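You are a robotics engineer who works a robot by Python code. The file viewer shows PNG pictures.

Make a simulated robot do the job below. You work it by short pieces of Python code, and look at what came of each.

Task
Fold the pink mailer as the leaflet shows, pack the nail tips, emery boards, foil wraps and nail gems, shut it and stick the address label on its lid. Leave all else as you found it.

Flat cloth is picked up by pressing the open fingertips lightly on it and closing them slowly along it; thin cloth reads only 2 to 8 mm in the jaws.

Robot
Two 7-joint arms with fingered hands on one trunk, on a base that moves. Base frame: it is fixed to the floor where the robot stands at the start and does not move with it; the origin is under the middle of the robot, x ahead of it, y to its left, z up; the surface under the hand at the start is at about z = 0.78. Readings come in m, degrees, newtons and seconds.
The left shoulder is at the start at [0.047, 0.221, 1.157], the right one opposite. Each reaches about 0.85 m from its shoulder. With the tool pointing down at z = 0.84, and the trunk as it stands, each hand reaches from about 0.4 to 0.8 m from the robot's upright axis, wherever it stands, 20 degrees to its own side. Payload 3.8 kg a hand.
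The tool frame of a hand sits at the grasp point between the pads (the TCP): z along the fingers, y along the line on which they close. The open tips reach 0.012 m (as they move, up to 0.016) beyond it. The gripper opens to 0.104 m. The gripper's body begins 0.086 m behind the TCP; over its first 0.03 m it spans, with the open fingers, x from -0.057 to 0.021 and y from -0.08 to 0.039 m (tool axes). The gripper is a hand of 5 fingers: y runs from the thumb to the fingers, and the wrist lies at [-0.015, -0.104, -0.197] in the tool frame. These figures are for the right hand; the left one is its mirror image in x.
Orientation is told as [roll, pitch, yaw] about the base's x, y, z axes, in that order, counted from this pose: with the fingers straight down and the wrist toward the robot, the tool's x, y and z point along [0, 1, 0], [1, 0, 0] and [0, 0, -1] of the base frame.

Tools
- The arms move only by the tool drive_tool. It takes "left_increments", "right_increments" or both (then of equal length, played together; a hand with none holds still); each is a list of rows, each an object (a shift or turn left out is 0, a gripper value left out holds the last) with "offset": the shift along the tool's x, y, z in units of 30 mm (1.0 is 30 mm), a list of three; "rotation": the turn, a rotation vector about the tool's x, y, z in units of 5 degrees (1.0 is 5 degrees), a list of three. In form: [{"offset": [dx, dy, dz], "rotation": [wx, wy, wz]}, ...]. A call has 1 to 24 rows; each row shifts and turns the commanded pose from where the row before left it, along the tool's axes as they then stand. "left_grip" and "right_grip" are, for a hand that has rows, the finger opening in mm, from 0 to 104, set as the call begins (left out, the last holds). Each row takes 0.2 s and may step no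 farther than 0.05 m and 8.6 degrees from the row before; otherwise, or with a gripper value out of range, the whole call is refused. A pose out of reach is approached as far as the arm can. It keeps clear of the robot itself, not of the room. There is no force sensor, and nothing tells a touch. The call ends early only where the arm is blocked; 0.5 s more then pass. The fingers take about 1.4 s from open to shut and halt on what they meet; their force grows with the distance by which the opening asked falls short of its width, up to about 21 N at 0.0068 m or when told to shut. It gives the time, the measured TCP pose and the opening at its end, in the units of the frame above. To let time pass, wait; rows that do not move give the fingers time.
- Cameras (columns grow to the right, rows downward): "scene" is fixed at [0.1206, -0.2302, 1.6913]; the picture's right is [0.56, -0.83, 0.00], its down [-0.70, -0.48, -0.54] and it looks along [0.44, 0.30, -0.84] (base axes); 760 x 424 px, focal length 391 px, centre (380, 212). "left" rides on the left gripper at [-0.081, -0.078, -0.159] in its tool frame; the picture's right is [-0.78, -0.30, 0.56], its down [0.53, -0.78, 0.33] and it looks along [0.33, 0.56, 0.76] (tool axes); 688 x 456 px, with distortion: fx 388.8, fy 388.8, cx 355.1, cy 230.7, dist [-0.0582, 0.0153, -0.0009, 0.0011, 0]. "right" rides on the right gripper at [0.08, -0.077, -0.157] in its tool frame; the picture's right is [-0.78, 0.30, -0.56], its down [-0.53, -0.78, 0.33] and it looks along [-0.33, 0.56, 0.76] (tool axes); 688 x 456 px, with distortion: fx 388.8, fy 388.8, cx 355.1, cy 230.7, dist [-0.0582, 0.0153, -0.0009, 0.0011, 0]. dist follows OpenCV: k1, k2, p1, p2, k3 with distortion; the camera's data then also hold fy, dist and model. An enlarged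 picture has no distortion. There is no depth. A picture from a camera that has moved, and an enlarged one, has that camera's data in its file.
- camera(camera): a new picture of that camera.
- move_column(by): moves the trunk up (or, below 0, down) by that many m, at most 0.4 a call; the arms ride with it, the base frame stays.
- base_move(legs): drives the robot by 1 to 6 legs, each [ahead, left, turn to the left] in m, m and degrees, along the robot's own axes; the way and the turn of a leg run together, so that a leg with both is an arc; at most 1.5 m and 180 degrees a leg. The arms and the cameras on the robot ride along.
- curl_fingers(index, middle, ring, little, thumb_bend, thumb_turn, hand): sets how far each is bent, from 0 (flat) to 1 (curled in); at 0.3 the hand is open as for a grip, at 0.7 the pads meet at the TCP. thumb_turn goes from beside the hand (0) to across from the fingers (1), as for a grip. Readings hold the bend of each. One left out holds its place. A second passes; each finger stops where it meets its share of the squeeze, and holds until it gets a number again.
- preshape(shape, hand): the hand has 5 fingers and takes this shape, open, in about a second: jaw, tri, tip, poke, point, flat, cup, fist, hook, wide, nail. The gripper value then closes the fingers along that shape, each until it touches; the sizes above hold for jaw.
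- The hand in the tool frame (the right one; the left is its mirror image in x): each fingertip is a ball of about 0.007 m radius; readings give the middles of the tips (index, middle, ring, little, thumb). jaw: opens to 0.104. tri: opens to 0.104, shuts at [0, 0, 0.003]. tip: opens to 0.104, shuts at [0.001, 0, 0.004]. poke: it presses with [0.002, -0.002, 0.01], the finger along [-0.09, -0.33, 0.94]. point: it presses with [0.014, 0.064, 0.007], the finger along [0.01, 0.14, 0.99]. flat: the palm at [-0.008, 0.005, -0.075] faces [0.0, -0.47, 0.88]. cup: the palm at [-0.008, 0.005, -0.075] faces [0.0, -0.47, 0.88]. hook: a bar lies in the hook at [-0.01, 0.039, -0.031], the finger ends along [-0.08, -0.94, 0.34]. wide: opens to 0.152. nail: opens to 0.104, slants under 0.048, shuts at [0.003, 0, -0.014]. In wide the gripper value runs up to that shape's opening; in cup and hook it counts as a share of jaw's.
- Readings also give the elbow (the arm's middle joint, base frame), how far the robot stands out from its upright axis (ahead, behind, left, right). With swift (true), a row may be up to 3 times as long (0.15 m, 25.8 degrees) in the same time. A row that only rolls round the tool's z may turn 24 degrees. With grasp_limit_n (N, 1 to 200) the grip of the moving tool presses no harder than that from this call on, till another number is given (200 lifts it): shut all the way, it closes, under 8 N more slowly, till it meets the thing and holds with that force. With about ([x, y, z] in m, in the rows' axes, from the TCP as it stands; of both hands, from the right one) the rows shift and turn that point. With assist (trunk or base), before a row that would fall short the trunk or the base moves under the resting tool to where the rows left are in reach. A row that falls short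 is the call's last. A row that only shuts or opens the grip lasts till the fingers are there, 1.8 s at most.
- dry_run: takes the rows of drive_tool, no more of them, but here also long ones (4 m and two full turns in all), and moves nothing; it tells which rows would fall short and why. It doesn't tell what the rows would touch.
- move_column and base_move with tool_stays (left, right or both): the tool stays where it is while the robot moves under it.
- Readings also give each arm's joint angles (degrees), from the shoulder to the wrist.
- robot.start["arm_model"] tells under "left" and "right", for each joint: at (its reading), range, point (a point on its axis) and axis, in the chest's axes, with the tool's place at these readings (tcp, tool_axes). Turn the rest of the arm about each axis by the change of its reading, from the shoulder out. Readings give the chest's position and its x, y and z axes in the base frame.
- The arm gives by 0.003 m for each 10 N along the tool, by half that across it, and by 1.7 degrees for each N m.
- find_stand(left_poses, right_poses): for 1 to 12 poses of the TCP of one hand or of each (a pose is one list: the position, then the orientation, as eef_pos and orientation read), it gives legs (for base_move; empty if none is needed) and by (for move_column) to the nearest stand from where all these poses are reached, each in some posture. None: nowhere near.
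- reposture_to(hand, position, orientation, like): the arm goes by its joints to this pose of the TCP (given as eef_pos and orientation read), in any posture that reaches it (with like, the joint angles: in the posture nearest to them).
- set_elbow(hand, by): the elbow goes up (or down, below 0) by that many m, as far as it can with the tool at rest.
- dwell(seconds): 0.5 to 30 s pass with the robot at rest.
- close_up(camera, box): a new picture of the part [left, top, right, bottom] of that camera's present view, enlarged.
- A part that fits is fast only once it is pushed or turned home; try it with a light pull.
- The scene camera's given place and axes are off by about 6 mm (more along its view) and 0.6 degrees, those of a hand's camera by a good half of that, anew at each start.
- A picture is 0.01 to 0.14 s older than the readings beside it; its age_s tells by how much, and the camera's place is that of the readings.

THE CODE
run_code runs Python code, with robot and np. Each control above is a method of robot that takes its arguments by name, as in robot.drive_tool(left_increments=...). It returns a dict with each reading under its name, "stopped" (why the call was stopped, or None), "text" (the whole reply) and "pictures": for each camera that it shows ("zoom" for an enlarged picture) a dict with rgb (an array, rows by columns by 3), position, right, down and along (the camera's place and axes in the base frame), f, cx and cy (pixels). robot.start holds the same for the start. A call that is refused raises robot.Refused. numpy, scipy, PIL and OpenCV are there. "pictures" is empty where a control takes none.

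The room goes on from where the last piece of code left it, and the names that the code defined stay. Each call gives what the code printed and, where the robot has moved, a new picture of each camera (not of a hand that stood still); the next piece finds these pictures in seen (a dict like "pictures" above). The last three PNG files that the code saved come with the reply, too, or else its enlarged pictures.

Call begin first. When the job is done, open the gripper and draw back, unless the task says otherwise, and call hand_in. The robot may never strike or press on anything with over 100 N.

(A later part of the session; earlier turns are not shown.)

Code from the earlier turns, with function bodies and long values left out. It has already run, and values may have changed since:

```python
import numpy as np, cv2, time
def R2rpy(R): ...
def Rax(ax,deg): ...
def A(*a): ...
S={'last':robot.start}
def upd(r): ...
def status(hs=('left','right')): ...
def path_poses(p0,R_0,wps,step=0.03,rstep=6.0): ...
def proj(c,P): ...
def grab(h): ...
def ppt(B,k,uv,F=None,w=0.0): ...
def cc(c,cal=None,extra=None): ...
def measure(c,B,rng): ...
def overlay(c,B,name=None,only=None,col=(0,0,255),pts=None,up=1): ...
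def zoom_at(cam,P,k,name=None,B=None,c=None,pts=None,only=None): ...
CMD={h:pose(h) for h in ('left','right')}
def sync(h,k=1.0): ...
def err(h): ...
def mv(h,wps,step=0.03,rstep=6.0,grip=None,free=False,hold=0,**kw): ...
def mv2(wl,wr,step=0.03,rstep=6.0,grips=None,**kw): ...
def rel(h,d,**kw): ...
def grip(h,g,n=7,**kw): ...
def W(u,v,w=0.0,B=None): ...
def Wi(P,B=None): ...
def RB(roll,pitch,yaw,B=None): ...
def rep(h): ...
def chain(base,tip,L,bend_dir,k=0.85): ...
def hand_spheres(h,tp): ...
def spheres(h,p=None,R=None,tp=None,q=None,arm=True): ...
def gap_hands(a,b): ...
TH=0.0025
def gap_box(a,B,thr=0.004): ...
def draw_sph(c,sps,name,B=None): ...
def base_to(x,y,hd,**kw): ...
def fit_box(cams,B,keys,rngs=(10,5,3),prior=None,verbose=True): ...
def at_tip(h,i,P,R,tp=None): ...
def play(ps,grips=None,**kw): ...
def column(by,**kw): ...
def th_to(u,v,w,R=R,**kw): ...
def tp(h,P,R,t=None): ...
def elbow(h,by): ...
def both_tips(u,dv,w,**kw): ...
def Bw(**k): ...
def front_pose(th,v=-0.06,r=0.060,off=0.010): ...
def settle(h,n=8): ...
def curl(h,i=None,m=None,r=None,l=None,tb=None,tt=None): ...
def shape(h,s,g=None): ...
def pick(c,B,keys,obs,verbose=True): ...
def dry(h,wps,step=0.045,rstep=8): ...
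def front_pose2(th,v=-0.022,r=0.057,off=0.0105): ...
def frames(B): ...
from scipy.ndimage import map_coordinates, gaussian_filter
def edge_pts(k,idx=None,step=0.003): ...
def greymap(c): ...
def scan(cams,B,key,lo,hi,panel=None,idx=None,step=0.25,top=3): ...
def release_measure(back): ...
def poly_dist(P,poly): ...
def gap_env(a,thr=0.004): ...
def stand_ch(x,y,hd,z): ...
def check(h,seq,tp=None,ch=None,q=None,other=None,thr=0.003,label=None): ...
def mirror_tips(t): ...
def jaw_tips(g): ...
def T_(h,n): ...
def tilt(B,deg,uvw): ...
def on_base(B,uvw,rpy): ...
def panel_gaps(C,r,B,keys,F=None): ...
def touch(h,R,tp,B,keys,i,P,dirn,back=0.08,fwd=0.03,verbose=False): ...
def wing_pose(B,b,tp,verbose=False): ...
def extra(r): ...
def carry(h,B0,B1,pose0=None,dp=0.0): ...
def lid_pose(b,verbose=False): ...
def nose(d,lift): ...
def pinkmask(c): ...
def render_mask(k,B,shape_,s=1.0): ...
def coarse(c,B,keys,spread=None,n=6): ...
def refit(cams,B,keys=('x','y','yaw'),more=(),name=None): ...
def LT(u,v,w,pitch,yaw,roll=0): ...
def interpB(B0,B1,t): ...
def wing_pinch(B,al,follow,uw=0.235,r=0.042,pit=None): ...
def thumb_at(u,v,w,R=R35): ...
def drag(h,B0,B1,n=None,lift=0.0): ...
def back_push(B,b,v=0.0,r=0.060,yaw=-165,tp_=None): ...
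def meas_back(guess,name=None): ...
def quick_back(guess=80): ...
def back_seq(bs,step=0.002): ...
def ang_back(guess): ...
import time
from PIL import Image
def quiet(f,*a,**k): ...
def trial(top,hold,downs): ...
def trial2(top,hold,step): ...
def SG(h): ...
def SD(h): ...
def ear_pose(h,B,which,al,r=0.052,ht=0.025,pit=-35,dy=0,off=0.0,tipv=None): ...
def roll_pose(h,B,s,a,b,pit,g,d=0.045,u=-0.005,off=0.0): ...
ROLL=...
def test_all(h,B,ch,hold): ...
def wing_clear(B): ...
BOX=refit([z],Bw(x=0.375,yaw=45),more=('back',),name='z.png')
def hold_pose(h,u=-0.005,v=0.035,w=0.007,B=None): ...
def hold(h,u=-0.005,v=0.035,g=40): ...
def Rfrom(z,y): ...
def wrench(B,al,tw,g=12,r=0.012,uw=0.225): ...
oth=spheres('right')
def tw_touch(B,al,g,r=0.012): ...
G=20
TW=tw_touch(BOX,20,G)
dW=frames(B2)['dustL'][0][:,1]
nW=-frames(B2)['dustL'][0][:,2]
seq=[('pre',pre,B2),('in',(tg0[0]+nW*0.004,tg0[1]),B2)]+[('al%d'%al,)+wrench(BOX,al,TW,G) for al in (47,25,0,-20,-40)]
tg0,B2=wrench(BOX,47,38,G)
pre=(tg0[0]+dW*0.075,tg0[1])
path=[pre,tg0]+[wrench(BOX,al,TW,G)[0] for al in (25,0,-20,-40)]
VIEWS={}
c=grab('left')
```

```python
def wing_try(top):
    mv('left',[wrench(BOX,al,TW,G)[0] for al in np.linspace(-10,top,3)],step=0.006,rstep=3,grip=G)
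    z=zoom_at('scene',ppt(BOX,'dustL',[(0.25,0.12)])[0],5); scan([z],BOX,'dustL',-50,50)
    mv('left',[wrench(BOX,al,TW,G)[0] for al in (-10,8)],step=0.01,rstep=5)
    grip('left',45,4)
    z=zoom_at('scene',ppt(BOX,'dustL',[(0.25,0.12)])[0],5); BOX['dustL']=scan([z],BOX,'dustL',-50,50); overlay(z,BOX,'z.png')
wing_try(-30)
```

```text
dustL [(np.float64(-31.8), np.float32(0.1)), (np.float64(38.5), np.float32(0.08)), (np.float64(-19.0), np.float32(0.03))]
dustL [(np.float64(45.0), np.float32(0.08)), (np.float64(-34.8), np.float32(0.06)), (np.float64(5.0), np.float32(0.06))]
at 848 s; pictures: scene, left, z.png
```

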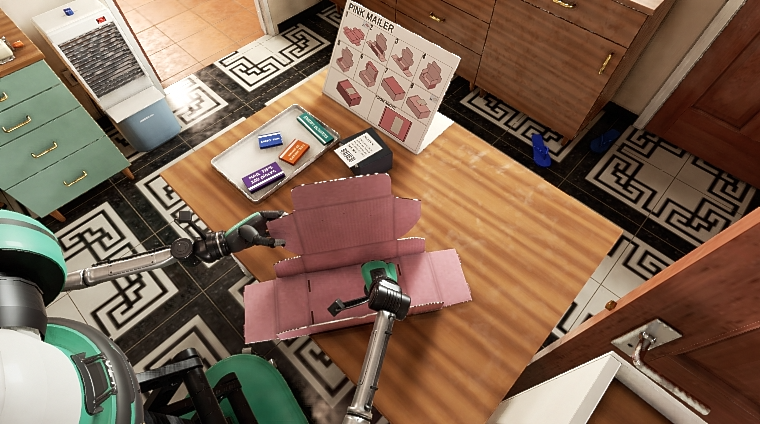

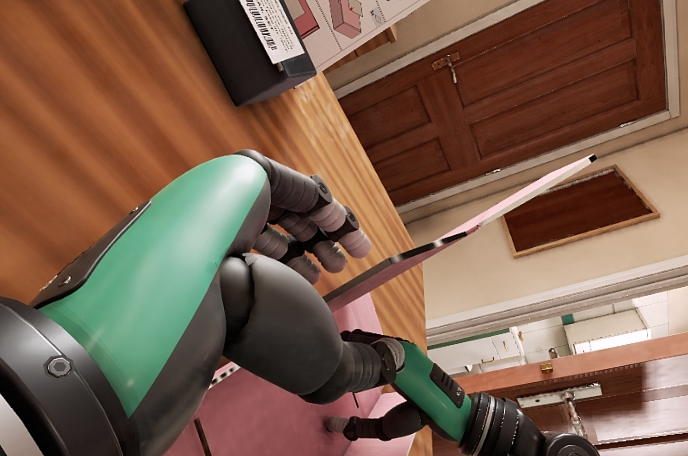

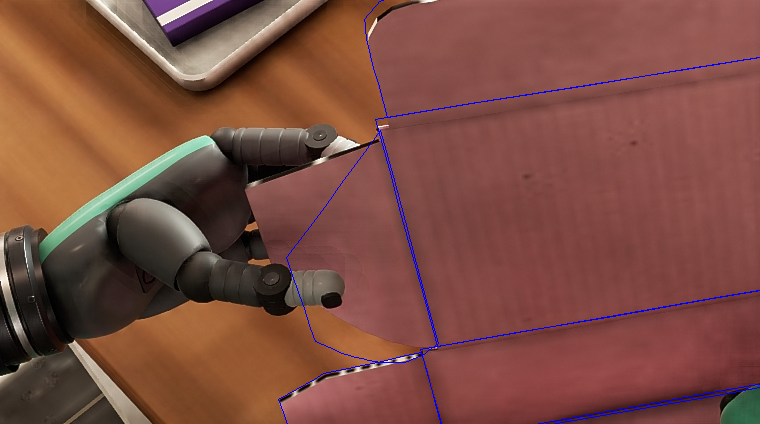

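```python
z=zoom_at('scene',ppt(BOX,'dustL',[(0.25,0.12)])[0],5)
BOX['dustL']=0
BOX=pick(z,BOX,['dustL','back'],[('dustL',(0.267,0.172),(247,187)),('dustL',(0.289,0.109),(381,142))])
dW=frames(BOX)['dustL'][0][:,1]
rel('left',dW*0.09,step=0.02,free=True)
shape('left','point')
print(A(S['last']['left_fingertips']), T_('left','point'))
z=zoom_at('scene',W(0,0,0.05),2.0); BOX=refit([z],BOX,more=('back','dustL'),name='z.png')
def ear_seq(h,B,w,als,**k): return [('%s%d'%(w,al),)+ear_pose(h,B,w,al,**k) for al in als]
oth=spheres('right')
for pit,dy in ((-35,0),(-30,-15),(-25,-15),(-40,-15)):
    print(pit,dy); check('left',ear_seq('left',BOX,'b',(-15,0,45,90,125),pit=pit,dy=dy),T_('left','point'),None,None,oth,0.006)
```

```text
{'dustL': -8.7827, 'back': 76.7912} res [-3.4 -0.6 -2.2  0.6]
[[-0.0144  0.0584  0.0032]
 [ 0.0102 -0.007  -0.0583]
 [ 0.0253 -0.0107 -0.062 ]
 [ 0.0371 -0.0091 -0.0668]
 [-0.0165  0.0312 -0.0271]] [[-0.0145  0.0647 -0.0014]
 [ 0.0096 -0.0083 -0.053 ]
 [ 0.0243 -0.0102 -0.057 ]
 [ 0.0383 -0.0108 -0.0611]
 [-0.0177  0.0337 -0.0276]]
{'x': 0.3738, 'y': -0.0002, 'yaw': 45.678, 'back': 77.0354, 'dustL': -7.312} n 81 med 0.34
-35 0
b-15 [-34.  20.   4. 116.  92. -20. -79.]  elb [-0.12  0.51  0.97] (0.191, 'index3', 'index1') ['table:middle2 -0'] ['bearL:index2(out) -8']
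b0 [-36.  19.   3. 118.  91. -18. -79.]  elb [-0.13  0.51  0.97] (0.191, 'index3', 'index1') ['table:middle2 3'] ['bearL:index2(out) -4', 'innerL:thumb2(in) 5']
b45 [-37.  13.   0. 121.  76. -19. -71.]  elb [-0.15  0.48  0.97] (0.175, 'index3', 'index2') [] ['bearL:index3(out) 0']
b90 [-32.   4.  -1. 120.  62. -24. -64.]  elb [-0.15  0.43  0.95] (0.141, 'index3', 'index2') [] ['bearL:index3(out) 0']
b125 [-26.   1.  -1. 117.  57. -26. -61.]  elb [-0.13  0.41  0.93] (0.109, 'index3', 'index2') [] ['bearL:index3(out) -0']
-30 -15
b-15 [-27.  32.   5. 111.  95. -33. -75.]  elb [-0.06  0.54  0.98] (0.191, 'index3', 'index1') [] ['bearL:index2(out) -4']
b0 [-29.  31.   5. 114.  93. -32. -73.]  elb [-0.07  0.55  0.98] (0.191, 'index3', 'index1') [] ['bearL:index2(out) -2']
b45 [-30.  29.   1. 119.  82. -29. -65.]  elb [-0.08  0.54  0.97] (0.175, 'index3', 'index2') [] ['bearL:index3(out) 0']
b90 [-24.  25.  -3. 118.  69. -31. -56.]  elb [-0.07  0.51  0.95] (0.141, 'index3', 'index2') [] ['bearL:index3(out) 0']
b125 [-17.  23.  -6. 114.  66. -33. -53.]  elb [-0.05  0.49  0.94] (0.109, 'index3', 'index2') [] ['bearL:index3(out) -0', 'dustL:ring1(in) 4']
-25 -15
b-15 [-28.  41.   2. 115.  86. -28. -60.]  elb [-0.04  0.57  1.  ] (0.191, 'index3', 'index1') [] ['bearL:index2(out) -5']
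b0 [-30.  40.   2. 117.  84. -27. -57.]  elb [-0.05  0.57  1.  ] (0.191, 'index3', 'index1') [] ['bearL:index2(out) -3']
b45 [-29.  35.  -1. 122.  69. -29. -48.]  elb [-0.06  0.55  0.98] (0.175, 'index3', 'index2') [] ['bearL:index2(out) -0']
b90 [-22.  28.  -5. 121.  58. -34. -41.]  elb [-0.05  0.52  0.96] (0.141, 'index3', 'index2') [] ['bearL:index3(out) 0']
b125 [-15.  26.  -7. 117.  55. -36. -39.]  elb [-0.03  0.5   0.94] (0.109, 'index3', 'index2') [] ['bearL:index3(out) -0', 'dustL:palm(out) -2']
-40 -15
b-15 [-24.  18.  11. 103. 106. -45. -95.]  elb [-0.09  0.49  0.94] (0.191, 'index3', 'index1') ['table:middle2 -7'] ['bearL:index2(out) -4']
b0 [-26.  17.  11. 106. 105. -44. -95.]  elb [-0.1   0.49  0.95] (0.191, 'index3', 'index1') ['table:middle2 -4'] ['bearL:index2(out) -1']
b45 [-29.  15.   6. 111. 100. -39. -93.]  elb [-0.11  0.48  0.95] (0.175, 'index3', 'index2') [] ['bearL:index3(out) 0']
b90 [-24.  14.   1. 111.  93. -35. -87.]  elb [-0.09  0.47  0.94] (0.141, 'index3', 'index2') [] ['bearL:index3(out) 0']
b125 [-18.  14.  -1. 107.  90. -34. -83.]  elb [-0.07  0.46  0.93] (0.109, 'index3', 'index2') [] ['bearL:index3(out) -0', 'sideL:middle2(in) 6']
at 852 s; pictures: scene, left, z.png
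```

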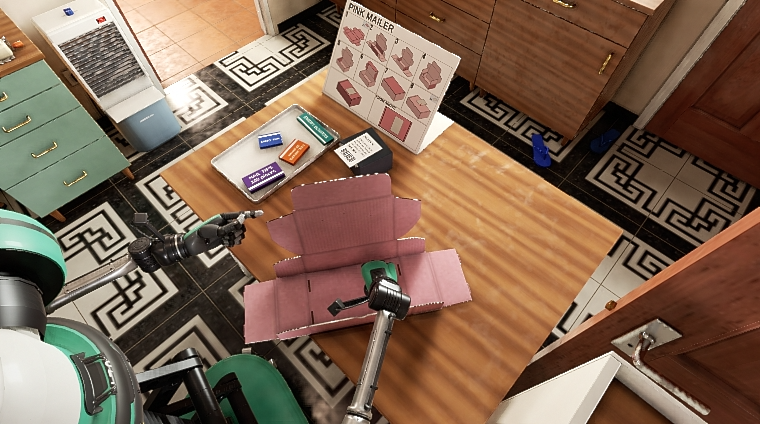

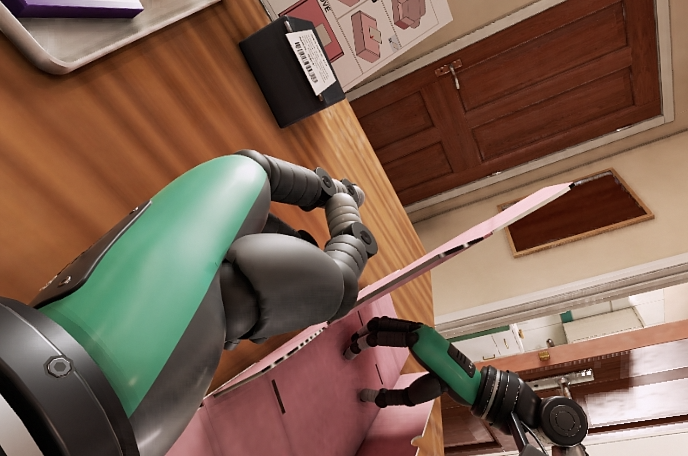

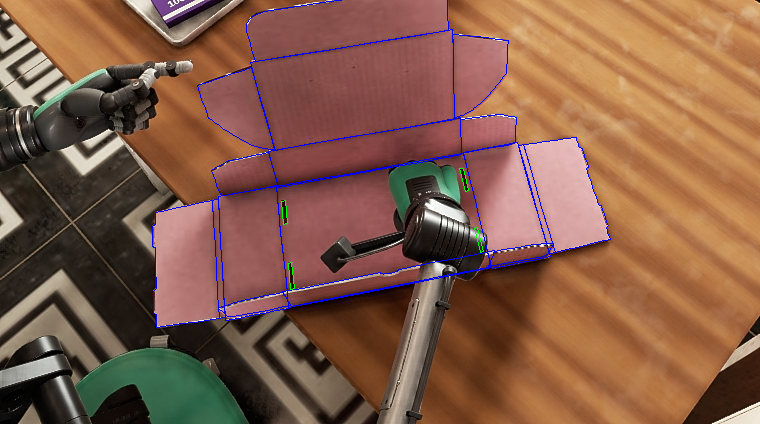

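```python
settle('left'); TPL=A(S['last']['left_fingertips']); print(TPL[0])
def ear_b(h,al,tv,B=None,**k): return ear_pose(h,B or BOX,'b',al,pit=-30,dy=float(np.interp(al,[45,110],[-15,0])),tipv=tv,**k)
vh=Rax('z',BOX['yaw'])[:,1]; uh=Rax('z',BOX['yaw'])[:,0]
tg,_=ear_b('left',-14,TPL[0],ht=0.03)
pre=(tg[0]+vh*0.07+A(0,0,0.04),tg[1])
ps=path_poses(*CMD['left'],[pre,tg],0.04,20)
check('left',[(str(i),p,BOX) for i,p in enumerate(ps)],TPL,None,None,oth,0.008)
dry('left',[pre,tg]+[ear_b('left',al,TPL[0])[0] for al in (20,45,70,95,120)])
```

```text
[-0.0144  0.0584  0.0032]
0 [-40.  12.  17. 125. 119. -30. -14.]  elb [-0.16  0.49  0.98] (0.257, 'index3', 'palm') [] []
1 [-38.  14.  21. 122. 117. -38. -27.]  elb [-0.15  0.49  0.98] (0.254, 'index3', 'palm') [] []
2 [-38.  16.  22. 121. 113. -43. -40.]  elb [-0.14  0.5   0.98] (0.251, 'index3', 'palm') [] []
3 [-38.  18.  23. 121. 108. -46. -52.]  elb [-0.13  0.51  0.98] (0.25, 'index3', 'palm') [] []
4 [-39.  21.  23. 123. 102. -47. -63.]  elb [-0.13  0.52  0.99] (0.253, 'index3', 'palm') [] []
5 [-42.  22.  22. 125.  94. -45. -75.]  elb [-0.14  0.53  1.  ] (0.258, 'index3', 'index1') [] []
6 [-36.  23.  18. 122.  91. -44. -73.]  elb [-0.12  0.53  0.98] (0.235, 'index3', 'index1') [] []
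7 [-31.  23.  14. 118.  89. -43. -72.]  elb [-0.1   0.52  0.97] (0.212, 'index3', 'index1') [] []
8 [-26.  23.  10. 114.  86. -42. -71.]  elb [-0.08  0.51  0.96] (0.191, 'index3', 'index1') [] []
left 22 every row is in reach
at 852 s; pictures: scene
```

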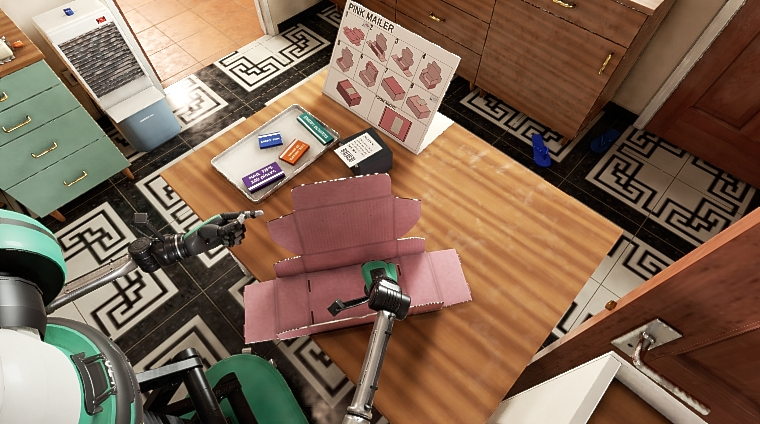

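```python
mv('left',[pre],free=True); mv('left',[tg],step=0.015,free=True)
mv('left',[ear_b('left',al,TPL[0],ht=0.028)[0] for al in (0,15,30,45,60,75)],step=0.006,rstep=3); rep('left')
z=zoom_at('scene',W(0.03,0.12,0.04),4,'z.png',Bw(bearL=75))
```

```text
left err mm [ 1.8 -0.6  0.8] deg [-0.3  0.   0.1] bend [0.28, 1.0, 1.0, 1.0, 1.0, 0.87] J [-29.7, 11.8, 1.7, 123.6, 59.7, -34.2, -54.9] elb [-0.121, 0.4637, 0.9512]
at 863 s; pictures: scene, left, z.png
```

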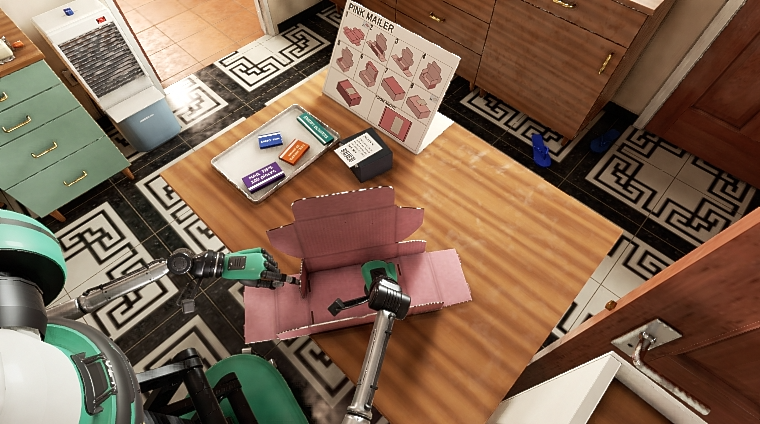

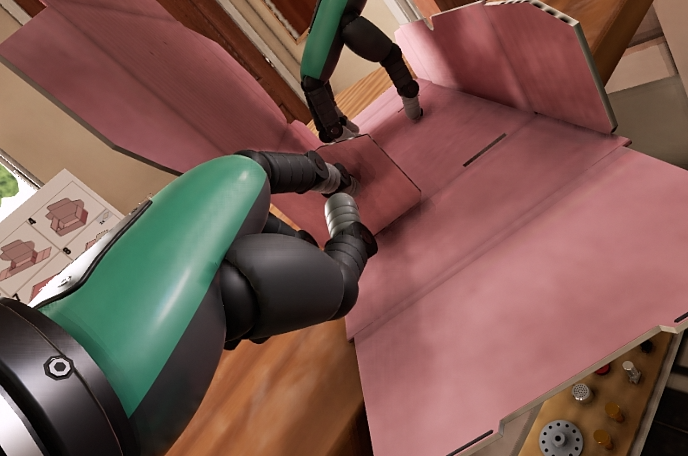

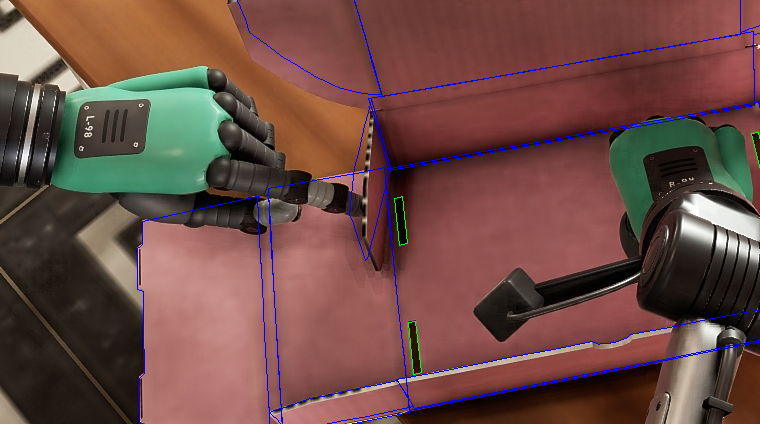

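```python
def meas_ear(k,lo=50,hi=140,cams=None):
    w='back' if k[0]=='b' else 'front'; sg=1 if k[-1]=='L' else -1
    z=zoom_at('scene',W(0.05 if k[0]=='b' else -0.05,sg*0.115,0.05),5)
    best=None
    uv=edge_pts(k,[2,3,4]); cs=[z]+(cams or [])
    for wa in np.arange(66,98,1.0):
        for a in np.arange(lo,hi,1.0):
            B2=dict(BOX); B2[w]=wa; B2[k]=a; F=frames(B2); s=0
            for c in cs:
                if 'g' not in c: c['g']=greymap(c); c['k']=cc(c)
                f=lambda ww:map_coordinates(c['g'],(proj(c['k'],ppt(B2,k,uv,F,w=ww))-0.5).T[::-1],order=1,cval=0)
                s+=np.clip(f(-TH/2)-0.5*(f(-TH/2+0.003)+f(-TH/2-0.003)),-0.3,1).mean()
            if best is None or s>best[0]: best=(s,wa,a)
    print(k,'score %.2f wall %.0f ear %.0f'%best); B2=dict(BOX); B2[w]=best[1]; B2[k]=best[2]
    overlay(z,B2,'z.png'); return B2
Bb=Bw(back=84)
mv('left',[ear_b('left',al,TPL[0],Bb,ht=0.028)[0] for al in (85,97,110)],step=0.006,rstep=3); rep('left')
t=time.time(); meas_ear('bearL',90,140); print(time.time()-t); Image.open('z.png').save('z0.png')
mv('left',[ear_b('left',al,TPL[0],Bb,ht=0.028)[0] for al in (85,60)],step=0.02,rstep=6)
B2=meas_ear('bearL')
```

```text
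left err mm [ 0.7  0.6 -0.7] deg [-0.1  0.1 -0. ] bend [0.29, 1.0, 1.0, 1.0, 1.0, 0.87] J [-27.4, 7.6, -5.2, 122.3, 37.6, -27.3, -37.3] elb [-0.1254, 0.4366, 0.9424]
bearL score 0.43 wall 82 ear 116
7.256410121917725
bearL score 0.30 wall 84 ear 75
at 867 s; pictures: scene, left, z0.png, z.png
```

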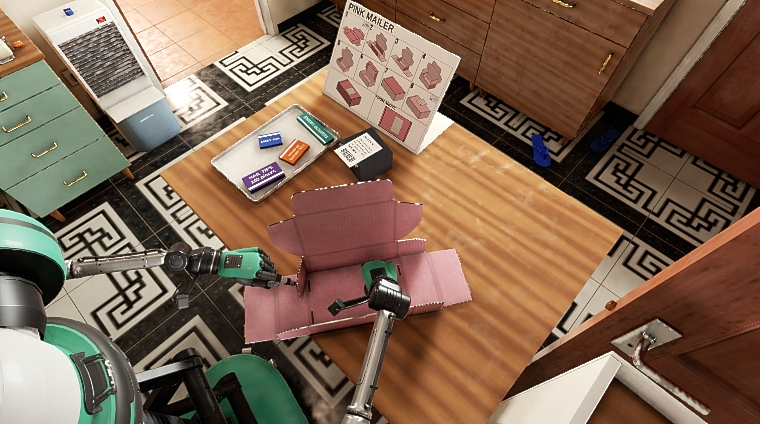

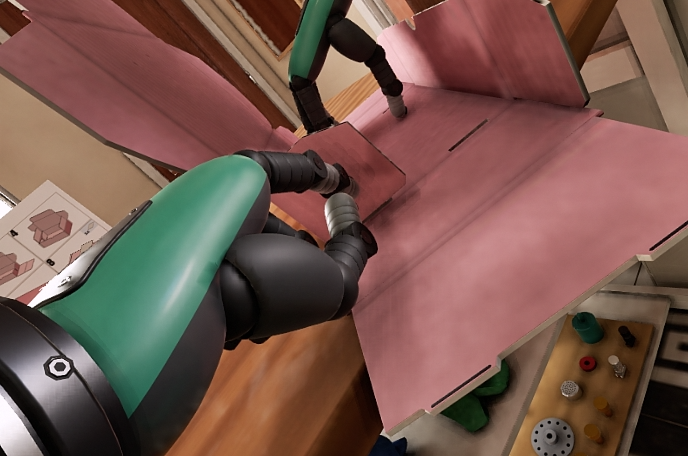

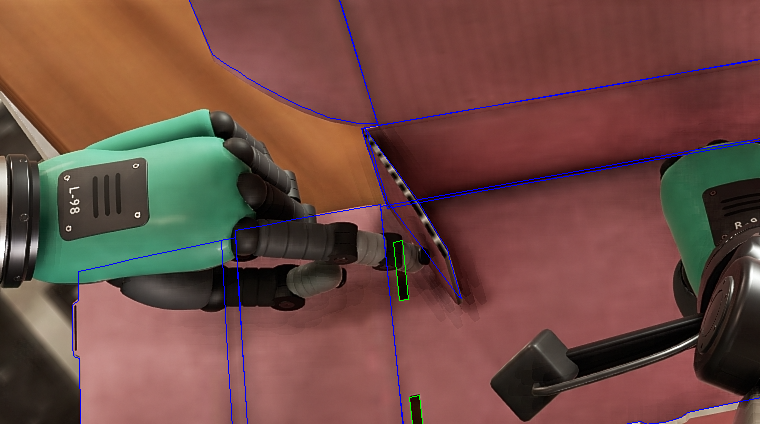

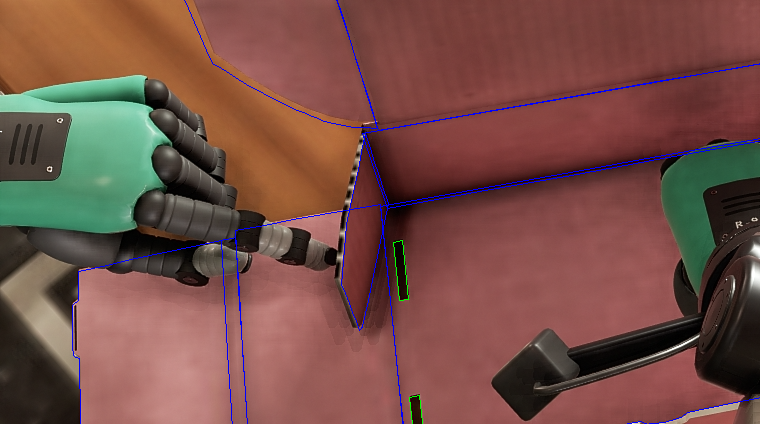

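```python
def meas_ear(k,lo=50,hi=140,cams=None,name='z.png'):
    w='back' if k[0]=='b' else 'front'; sg=1 if k[-1]=='L' else -1
    z=zoom_at('scene',W(0.05 if k[0]=='b' else -0.05,sg*0.115,0.05),5)
    uv=edge_pts(k,[2,3,4]); cs=[z]+(cams or []); G_=[(gaussian_filter(greymap(c),1.0),cc(c)) for c in cs]
    def sc(wa,a):
        B2=dict(BOX); B2[w]=wa; B2[k]=a; F=frames(B2); s=0
        for g,kk in G_:
            f=lambda ww:map_coordinates(g,(proj(kk,ppt(B2,k,uv,F,w=ww))-0.5).T[::-1],order=1,cval=0)
            s+=np.clip(f(-TH/2)-0.5*(f(-TH/2+0.003)+f(-TH/2-0.003)),-0.3,1).mean()
        return s,wa,a
    best=max(sc(wa,a) for wa in np.arange(68,98,3.0) for a in np.arange(lo,hi,1.5))
    best=max(sc(best[1]+i,best[2]+j) for i in np.arange(-3,3.1,1) for j in np.arange(-3,3.1,0.5))
    print(k,'score %.2f wall %.0f ear %.1f'%best); B2=dict(BOX); B2[w]=float(best[1]); B2[k]=float(best[2])
    overlay(z,B2,name); return B2
mv('left',[ear_b('left',al,TPL[0],Bb,ht=0.028)[0] for al in (85,97,110,120,129)],step=0.008,rstep=3); rep('left')
meas_ear('bearL',110,150,name='z0.png')
mv('left',[ear_b('left',al,TPL[0],Bb,ht=0.028)[0] for al in (110,85,60)],step=0.02,rstep=6)
B2=meas_ear('bearL',65,110)
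```

```text
left err mm [-1.2  0.6 -1.7] deg [-0.   0.   0.1] bend [0.29, 1.0, 1.0, 1.0, 1.0, 0.87] J [-23.4, 12.3, -8.2, 120.0, 31.8, -25.5, -27.3] elb [-0.0968, 0.4506, 0.9368]
bearL score 0.30 wall 80 ear 131.5
bearL score 0.24 wall 87 ear 88.0
at 871 s; pictures: scene, left, z0.png, z.png
```

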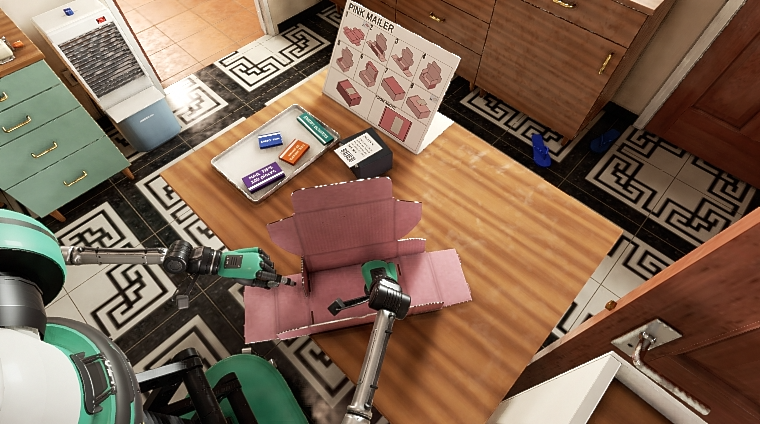

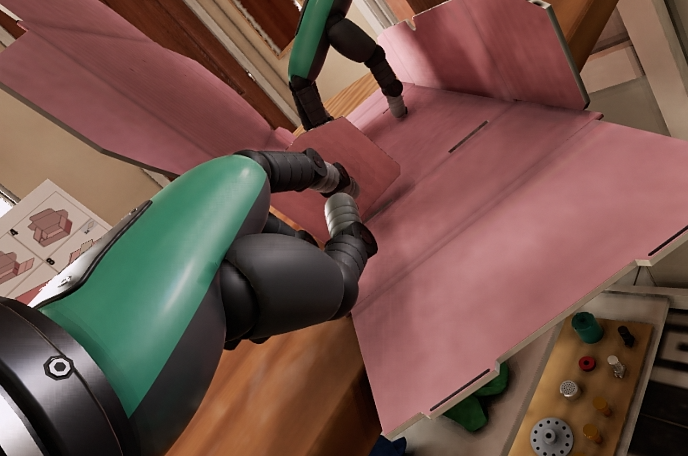

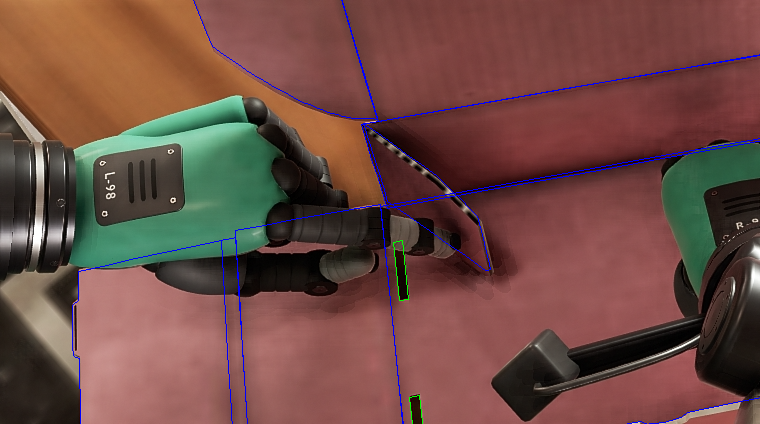

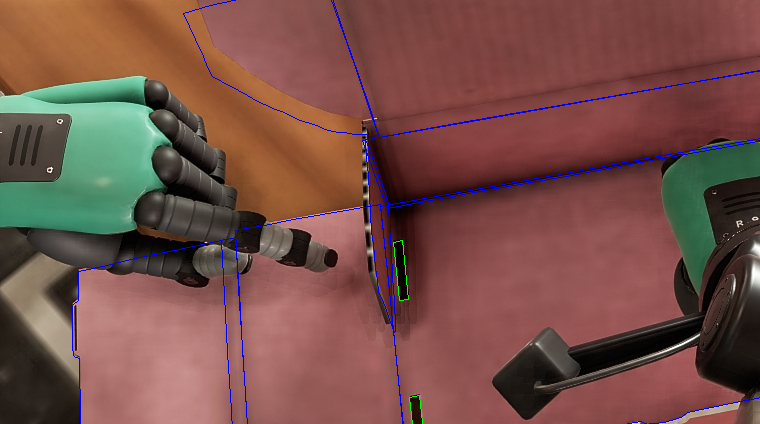

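```python
mv('left',[ear_b('left',al,TPL[0],Bb,ht=0.028)[0] for al in (85,110,122,133)],step=0.01,rstep=4)
mv('left',[ear_b('left',al,TPL[0],Bb,ht=0.028)[0] for al in (110,85,60)],step=0.02,rstep=6)
BOX['bearL']=90; BOX['back']=80
def ear_f(h,al,tv,B=None,dy0=8,**k): return ear_pose(h,B or BOX,'f',al,pit=-28,dy=float(np.interp(al,[20,90],[dy0,-5])),tipv=tv,**k)
tg,_=ear_f('left',-20,TPL[0],ht=0.025)
w1=(CMD['left'][0]+vh*0.02+A(0,0,0.085),CMD['left'][1]); w2=(tg[0]+A(0,0,0.085)+vh*0.0,tg[1])
ps=path_poses(*CMD['left'],[w1,w2,tg],0.04,20)
q=check('left',[(str(i),p,BOX) for i,p in enumerate(ps)],TPL,None,None,oth,0.008)
check('left',[(str(al),)+ear_f('left',al,TPL[0],ht=0.022) for al in (0,30,60,90,130)],TPL,None,q,oth,0.008)
dry('left',[w1,w2,tg]+[ear_f('left',al,TPL[0])[0] for al in (20,45,70,95,130)])
```

```text
0 [-32.  43.  -5. 128.  57. -16. -30.]  elb [-0.05  0.58  1.01] (0.17, 'index2', 'cam') [] []
1 [-36.  42.   0. 133.  56. -20. -27.]  elb [-0.06  0.58  1.02] (0.163, 'index2', 'cam') [] []
2 [-39.  41.   6. 138.  55. -24. -25.]  elb [-0.07  0.59  1.02] (0.159, 'index2', 'cam') [] []
3 [-40.  25.  -1. 143.  36. -30. -22.]  elb [-0.13  0.53  0.99] (0.135, 'index2', 'cam') [] []
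4 [-44.   9. -10. 143.  23. -30. -27.] UNREACH 0.006 1.0 elb [-0.19  0.47  0.99] (0.117, 'index2', 'cam') [] []
5 [-51.  -5. -20. 143.  10. -27. -32.] UNREACH 0.005 0.7 elb [-0.24  0.4   1.02] (0.106, 'index2', 'cam') [] []
6 [-61. -16. -30. 142.  -2. -20. -35.]  elb [-0.27  0.35  1.06] (0.104, 'index2', 'cam') [] []
7 [-58. -14. -27. 137.   1. -17. -34.]  elb [-0.27  0.36  1.05] (0.117, 'index2', 'cam') [] []
8 [-55. -13. -24. 132.   3. -14. -33.]  elb [-0.26  0.37  1.04] (0.133, 'index2', 'cam') [] []
9 [-52. -11. -22. 126.   4. -10. -32.]  elb [-0.25  0.37  1.02] (0.15, 'index1', 'cam') [] []
0 [-51.  -8. -20. 127.   7. -11. -30.]  elb [-0.24  0.39  1.02] (0.155, 'index1', 'cam') [] ['fearL:index2(out) -4']
30 [-47.  -2. -16. 129.  11. -15. -28.]  elb [-0.22  0.41  1.  ] (0.155, 'index1', 'cam') [] ['fearL:index2(out) -1']
60 [-39.   7. -13. 128.  19. -21. -26.]  elb [-0.17  0.45  0.97] (0.148, 'index1', 'cam') [] ['fearL:index3(out) -0']
90 [-30.  15. -13. 125.  27. -25. -25.]  elb [-0.12  0.47  0.95] (0.133, 'index3', 'thumb1') [] ['fearL:index3(out) -0']
130 [-24.  10. -15. 121.  24. -28. -25.]  elb [-0.11  0.44  0.93] (0.098, 'index3', 'thumb1') [] ['fearL:index3(out) -0']
left 13 left hand would fall short: row 4, 5, 6 (row 4: joint 4 at its end (1 is at the shoulder); short by 0.02 m and 3.0 degrees; another posture of the arm reaches the last pose; with assist the robot looks for a place from which the rows are in reach)
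at 875 s; pictures: scene, left
```

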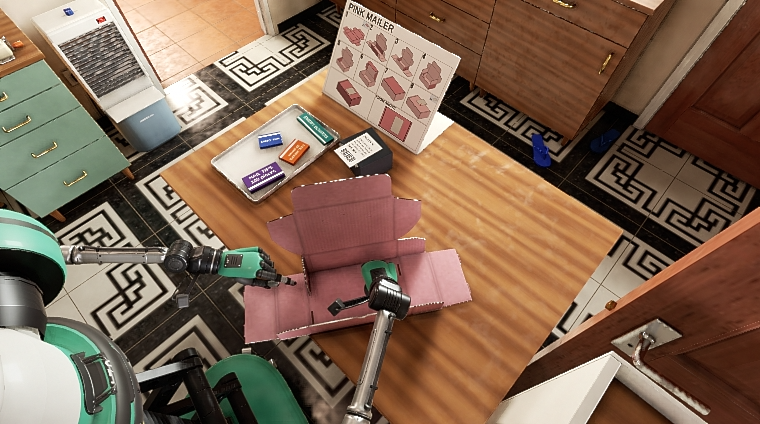

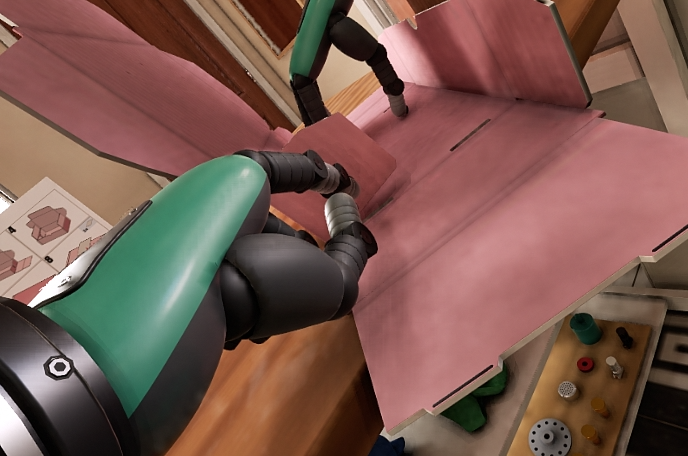

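```python
w1=(CMD['left'][0]+vh*0.025+A(0,0,0.03),CMD['left'][1]); w2=(tg[0]+A(0,0,0.045)+vh*0.02,tg[1])
ps=path_poses(*CMD['left'],[w1,w2,tg],0.02,20)
q=check('left',[(str(i),p,BOX) for i,p in enumerate(ps)],TPL,None,None,oth,0.008)
dry('left',[w1,w2,tg]+[ear_f('left',al,TPL[0])[0] for al in (20,45,70,95,130)])
```

```text
0 [-32.  45.  -7. 126.  59. -13. -32.]  elb [-0.04  0.59  1.02] (0.178, 'index3', 'index1') [] []
1 [-37.  46.  -3. 130.  60. -13. -31.]  elb [-0.05  0.59  1.03] (0.181, 'index2', 'cam') [] []
2 [-39.  36.  -3. 132.  51. -18. -30.]  elb [-0.09  0.57  1.01] (0.172, 'index2', 'cam') [] []
3 [-40.  28.  -4. 134.  44. -21. -30.]  elb [-0.12  0.54  1.  ] (0.163, 'index2', 'cam') [] []
4 [-42.  21.  -6. 136.  37. -22. -30.]  elb [-0.15  0.52  0.99] (0.156, 'index2', 'cam') [] []
5 [-45.  14.  -8. 137.  31. -23. -31.]  elb [-0.18  0.49  0.99] (0.15, 'index2', 'cam') [] []
6 [-47.   8. -11. 138.  25. -23. -32.]  elb [-0.2   0.47  1.  ] (0.145, 'index2', 'cam') [] []
7 [-50.   3. -14. 138.  20. -21. -34.]  elb [-0.22  0.44  1.01] (0.141, 'index2', 'cam') [] []
8 [-54.  -3. -18. 138.  16. -19. -36.]  elb [-0.24  0.42  1.02] (0.139, 'index2', 'cam') [] ['fearL:index3(in) 4']
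9 [-57.  -7. -21. 138.  12. -16. -37.]  elb [-0.26  0.4   1.04] (0.139, 'index2', 'cam') [] ['fearL:index3(out) 4']
10 [-61. -12. -25. 136.   8. -13. -39.]  elb [-0.27  0.38  1.06] (0.14, 'index2', 'cam') [] []
11 [-58. -12. -24. 133.   9. -12. -39.]  elb [-0.26  0.37  1.05] (0.143, 'index2', 'cam') [] []
12 [-55. -12. -23. 130.   9. -11. -39.]  elb [-0.26  0.37  1.04] (0.146, 'index1', 'cam') [] []
13 [-53. -12. -22. 126.  10. -11. -38.]  elb [-0.25  0.37  1.03] (0.15, 'index1', 'cam') [] []
left 12 every row is in reach
at 875 s; pictures: scene
```

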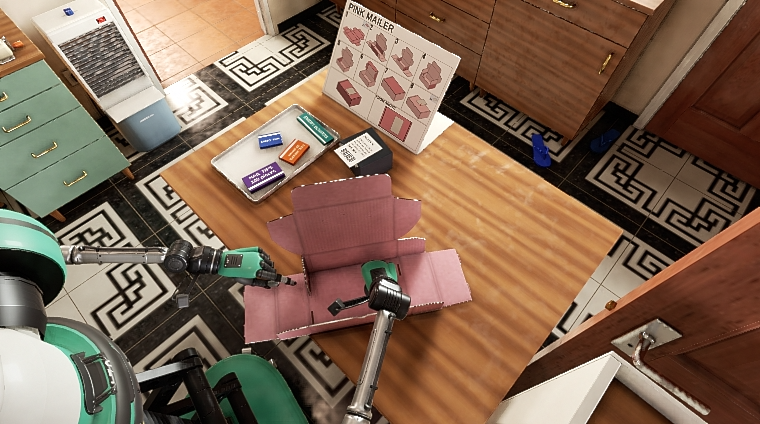

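```python
w1=(w1[0]+A(0,0,0.012),w1[1]); w2=(w2[0]+A(0,0,0.006)+vh*0.003,w2[1])
mv('left',[w1,w2],step=0.025,free=True); mv('left',tg,step=0.015,free=True)
mv('left',[ear_f('left',al,TPL[0],ht=0.02)[0] for al in (-5,10,25,40,55,70)],step=0.006,rstep=3); rep('left')
meas_ear('fearL',50,100);
```

```text
left err mm [-2.5  0.9  0.1] deg [-0.2  0.2 -0.1] bend [0.29, 1.0, 1.0, 1.0, 1.0, 0.87] J [-23.4, 40.4, -31.3, 127.3, -32.5, -24.7, 52.6] elb [-0.0333, 0.5554, 0.9811]
fearL score 0.82 wall 92 ear 72.0
at 885 s; pictures: scene, left, z.png
```

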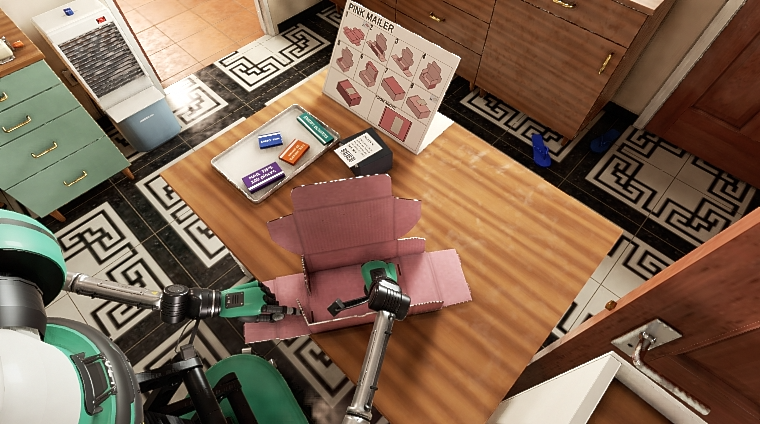

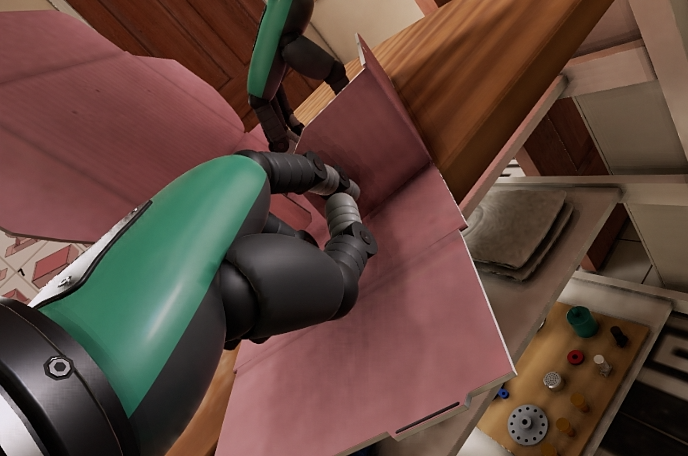

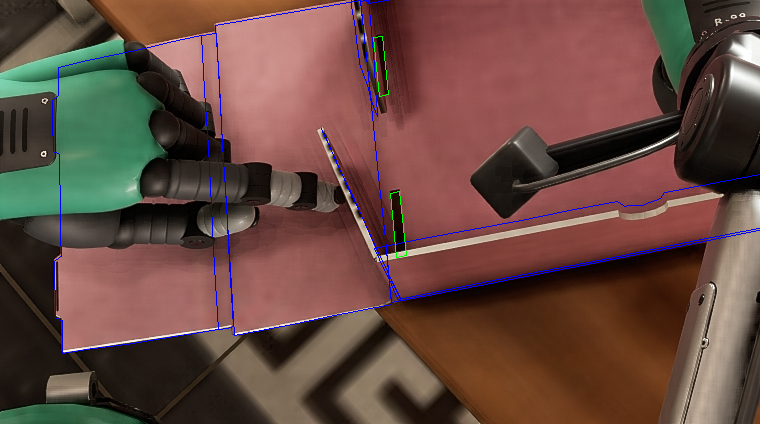

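```python
mv('left',[ear_f('left',al,TPL[0],ht=0.021)[0] for al in (85,100,115,129)],step=0.006,rstep=3); rep('left')
meas_ear('fearL',110,150,name='z0.png')
mv('left',[ear_f('left',al,TPL[0],ht=0.022)[0] for al in (110,85,60)],step=0.02,rstep=6)
B2=meas_ear('fearL',65,110)
```

```text
left err mm [-0.8 -0.1 -0.6] deg [0.  0.1 0.2] bend [0.27, 1.0, 1.0, 1.0, 1.0, 0.87] J [-6.7, 41.2, -39.3, 120.9, -20.3, -26.5, 47.5] elb [0.0223, 0.5362, 0.9681]
fearL score 0.50 wall 84 ear 132.5
fearL score 0.53 wall 85 ear 88.0
at 889 s; pictures: scene, left, z0.png, z.png
```

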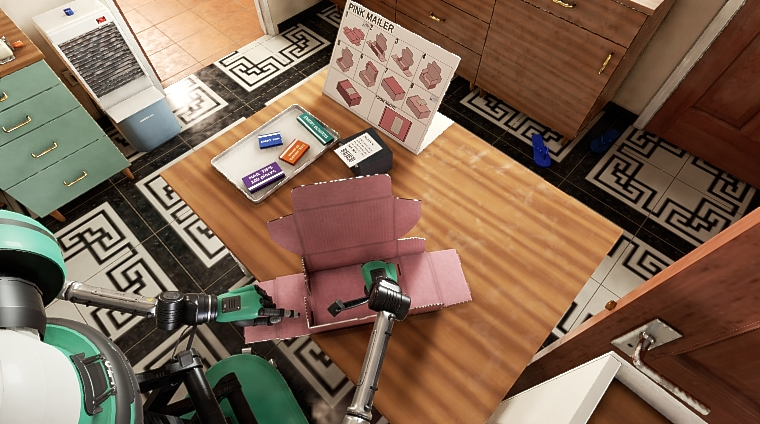

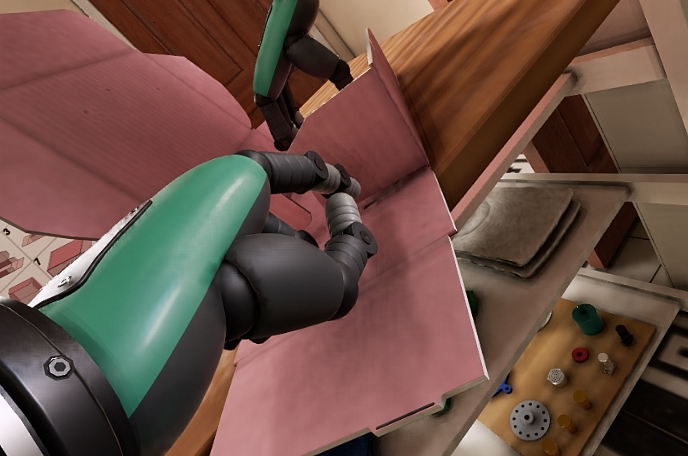

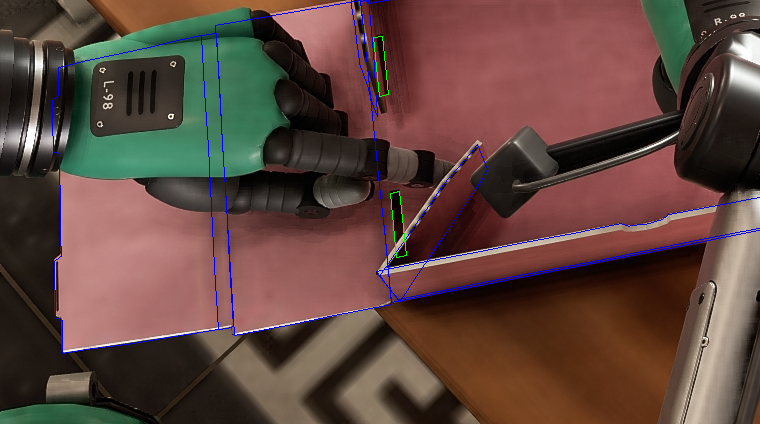

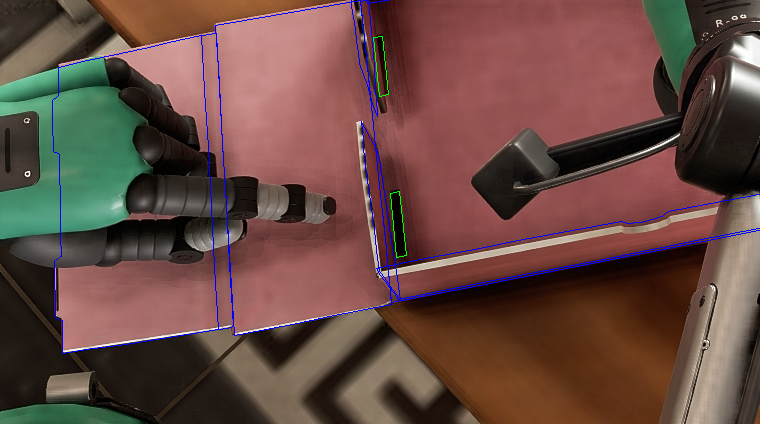

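```python
BOX['fearL']=88; BOX['front']=84.5; BOX['bearL']=93
J104=T_('left',104)
st,_=roll_pose('left',BOX,0,0,0,-68,104,0.058,off=0.016)
out_lo=(st[0]+vh*0.03,st[1]); out_hi=(st[0]+vh*0.035+A(0,0,0.045),st[1])
mid=(CMD['left'][0]+vh*0.09+uh*0.03+A(0,0,0.03),RB(0,-50,-90))
ps=path_poses(*CMD['left'],[mid,out_hi],0.03,20)
q=check('left',[(str(i),p,BOX) for i,p in enumerate(ps)],TPL,None,None,oth,0.008)
q=check('left',[('hi',out_hi,BOX),('lo',out_lo,BOX),('st',st,BOX)],J104,None,q,oth,0.008)
for s,a,b,pit,g,d,off in ROLL[1:]:
    tg,B2=roll_pose('left',BOX,s,a,b,pit,g,d,off=off); q=check('left',[('roll%d/%d/%d'%(s,a,b),tg,B2)],T_('left',g),None,q,oth)
dry('left',[mid,out_hi,out_lo,st]+[roll_pose('left',BOX,s,a,b,pit,g,d,off=off)[0] for s,a,b,pit,g,d,off in ROLL[1:]])
```

```text
0 [-39.  30. -20. 129. -46. -11.  55.]  elb [-0.12  0.54  1.  ] (0.163, 'index2', 'cam') [] []
1 [-49.  18. -10. 128. -47.   6.  49.]  elb [-0.18  0.51  1.01] (0.18, 'index2', 'cam') [] []
2 [-55.  10.  -3. 127. -44.  21.  42.]  elb [-0.22  0.49  1.03] (0.2, 'index3', 'cam') [] []
3 [-58.   6.   2. 124. -39.  33.  38.]  elb [-0.23  0.47  1.04] (0.219, 'index3', 'cam') [] []
4 [-54.   2.   3. 114. -36.  46.  32.]  elb [-0.23  0.45  1.03] (0.234, 'index3', 'cam') [] []
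5 [-50.  -1.   4. 104. -32.  57.  26.]  elb [-0.22  0.43  1.01] (0.252, 'index3', 'cam') [] []
6 [-45.  -2.   4.  92. -30.  68.  22.]  elb [-0.21  0.42  0.99] (0.27, 'index3', 'cam') [] []
hi [-45.  -2.   4.  92. -30.  68.  22.]  elb [-0.21  0.42  0.99] (0.272, 'index3', 'cam') [] []
lo [-37.  -2.   5.  78. -29.  73.  19.]  elb [-0.18  0.41  0.96] (0.294, 'index3', 'cam') [] []
st [-33.  -3.   4.  78. -30.  70.  19.]  elb [-0.17  0.4   0.95] (0.271, 'index3', 'cam') [] ['innerL:middle2(out) 0']
roll15/6/5 [-49.  -1.   0. 107. -35.  48.  28.]  elb [-0.22  0.43  1.  ] (0.225, 'index3', 'cam') [] ['innerL:index2(out) -8']
roll41/18/16 [-52.  16.  -9. 132. -37.  10.  36.]  elb [-0.19  0.51  1.02] (0.158, 'index3', 'cam') [] ['innerL:middle2(out) -0']
roll65/18/16 [-39.  28. -18. 138. -28. -13.  35.]  elb [-0.12  0.54  0.99] (0.111, 'index2', 'cam') [] ['innerL:middle3(out) 0']
roll90/18/16 [-21.  31. -26. 136. -16. -30.  31.]  elb [-0.05  0.52  0.96] (0.068, 'index2', 'cam') [] ['innerL:middle3(out) -0']
roll90/35/30 [-11.  30. -30. 132.  -9. -39.  28.]  elb [-0.01  0.5   0.94] (0.057, 'index1', 'cam') [] ['innerL:middle3(out) 0']
roll90/55/40 [ -0.  27. -33. 127.  -1. -50.  24.]  elb [0.03 0.47 0.93] (0.054, 'index1', 'cam') [] ['sideL:thumb3(out) 3', 'innerL:middle3(out) -0']
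roll90/75/45 [  9.  23. -35. 122.   8. -68.  20.]  elb [0.06 0.44 0.93] (0.051, 'palm', 'cam') [] ['fearL:thumb3(out) 3', 'sideL:thumb3(out) 2', 'innerL:middle3(out) 0']
roll90/90/55 [ 12.  21. -36. 118.  11. -75.  18.]  elb [0.07 0.42 0.93] (0.058, 'palm', 'cam') [] ['fearL:thumb3(out) 1', 'sideL:thumb3(out) -0', 'innerL:index3(out) -0']
roll90/90/76 [ 10.  22. -36. 118.  10. -73.  19.]  elb [0.06 0.43 0.93] (0.069, 'palm', 'cam') [] ['fearL:thumb3(out) 1', 'sideL:thumb3(out) 1', 'innerL:index3(out) -0']
roll90/90/90 [  9.  23. -36. 119.  10. -72.  19.]  elb [0.06 0.44 0.93] (0.074, 'palm', 'cam') [] ['fearL:thumb3(out) 2', 'bearL:ring3(in) 2', 'sideL:thumb3(out) 1', 'innerL:index3(out) -0']
left 24 left hand would fall short: row 6, 7, 8, 9, 13, 14, 15, 16 (row 6: the arm would meet the robot's body; short by 0.012 m and 3.0 degrees; another posture of the arm reaches the last pose; with assist the robot looks for a place from which the rows are in reach)
at 889 s; pictures: scene
```

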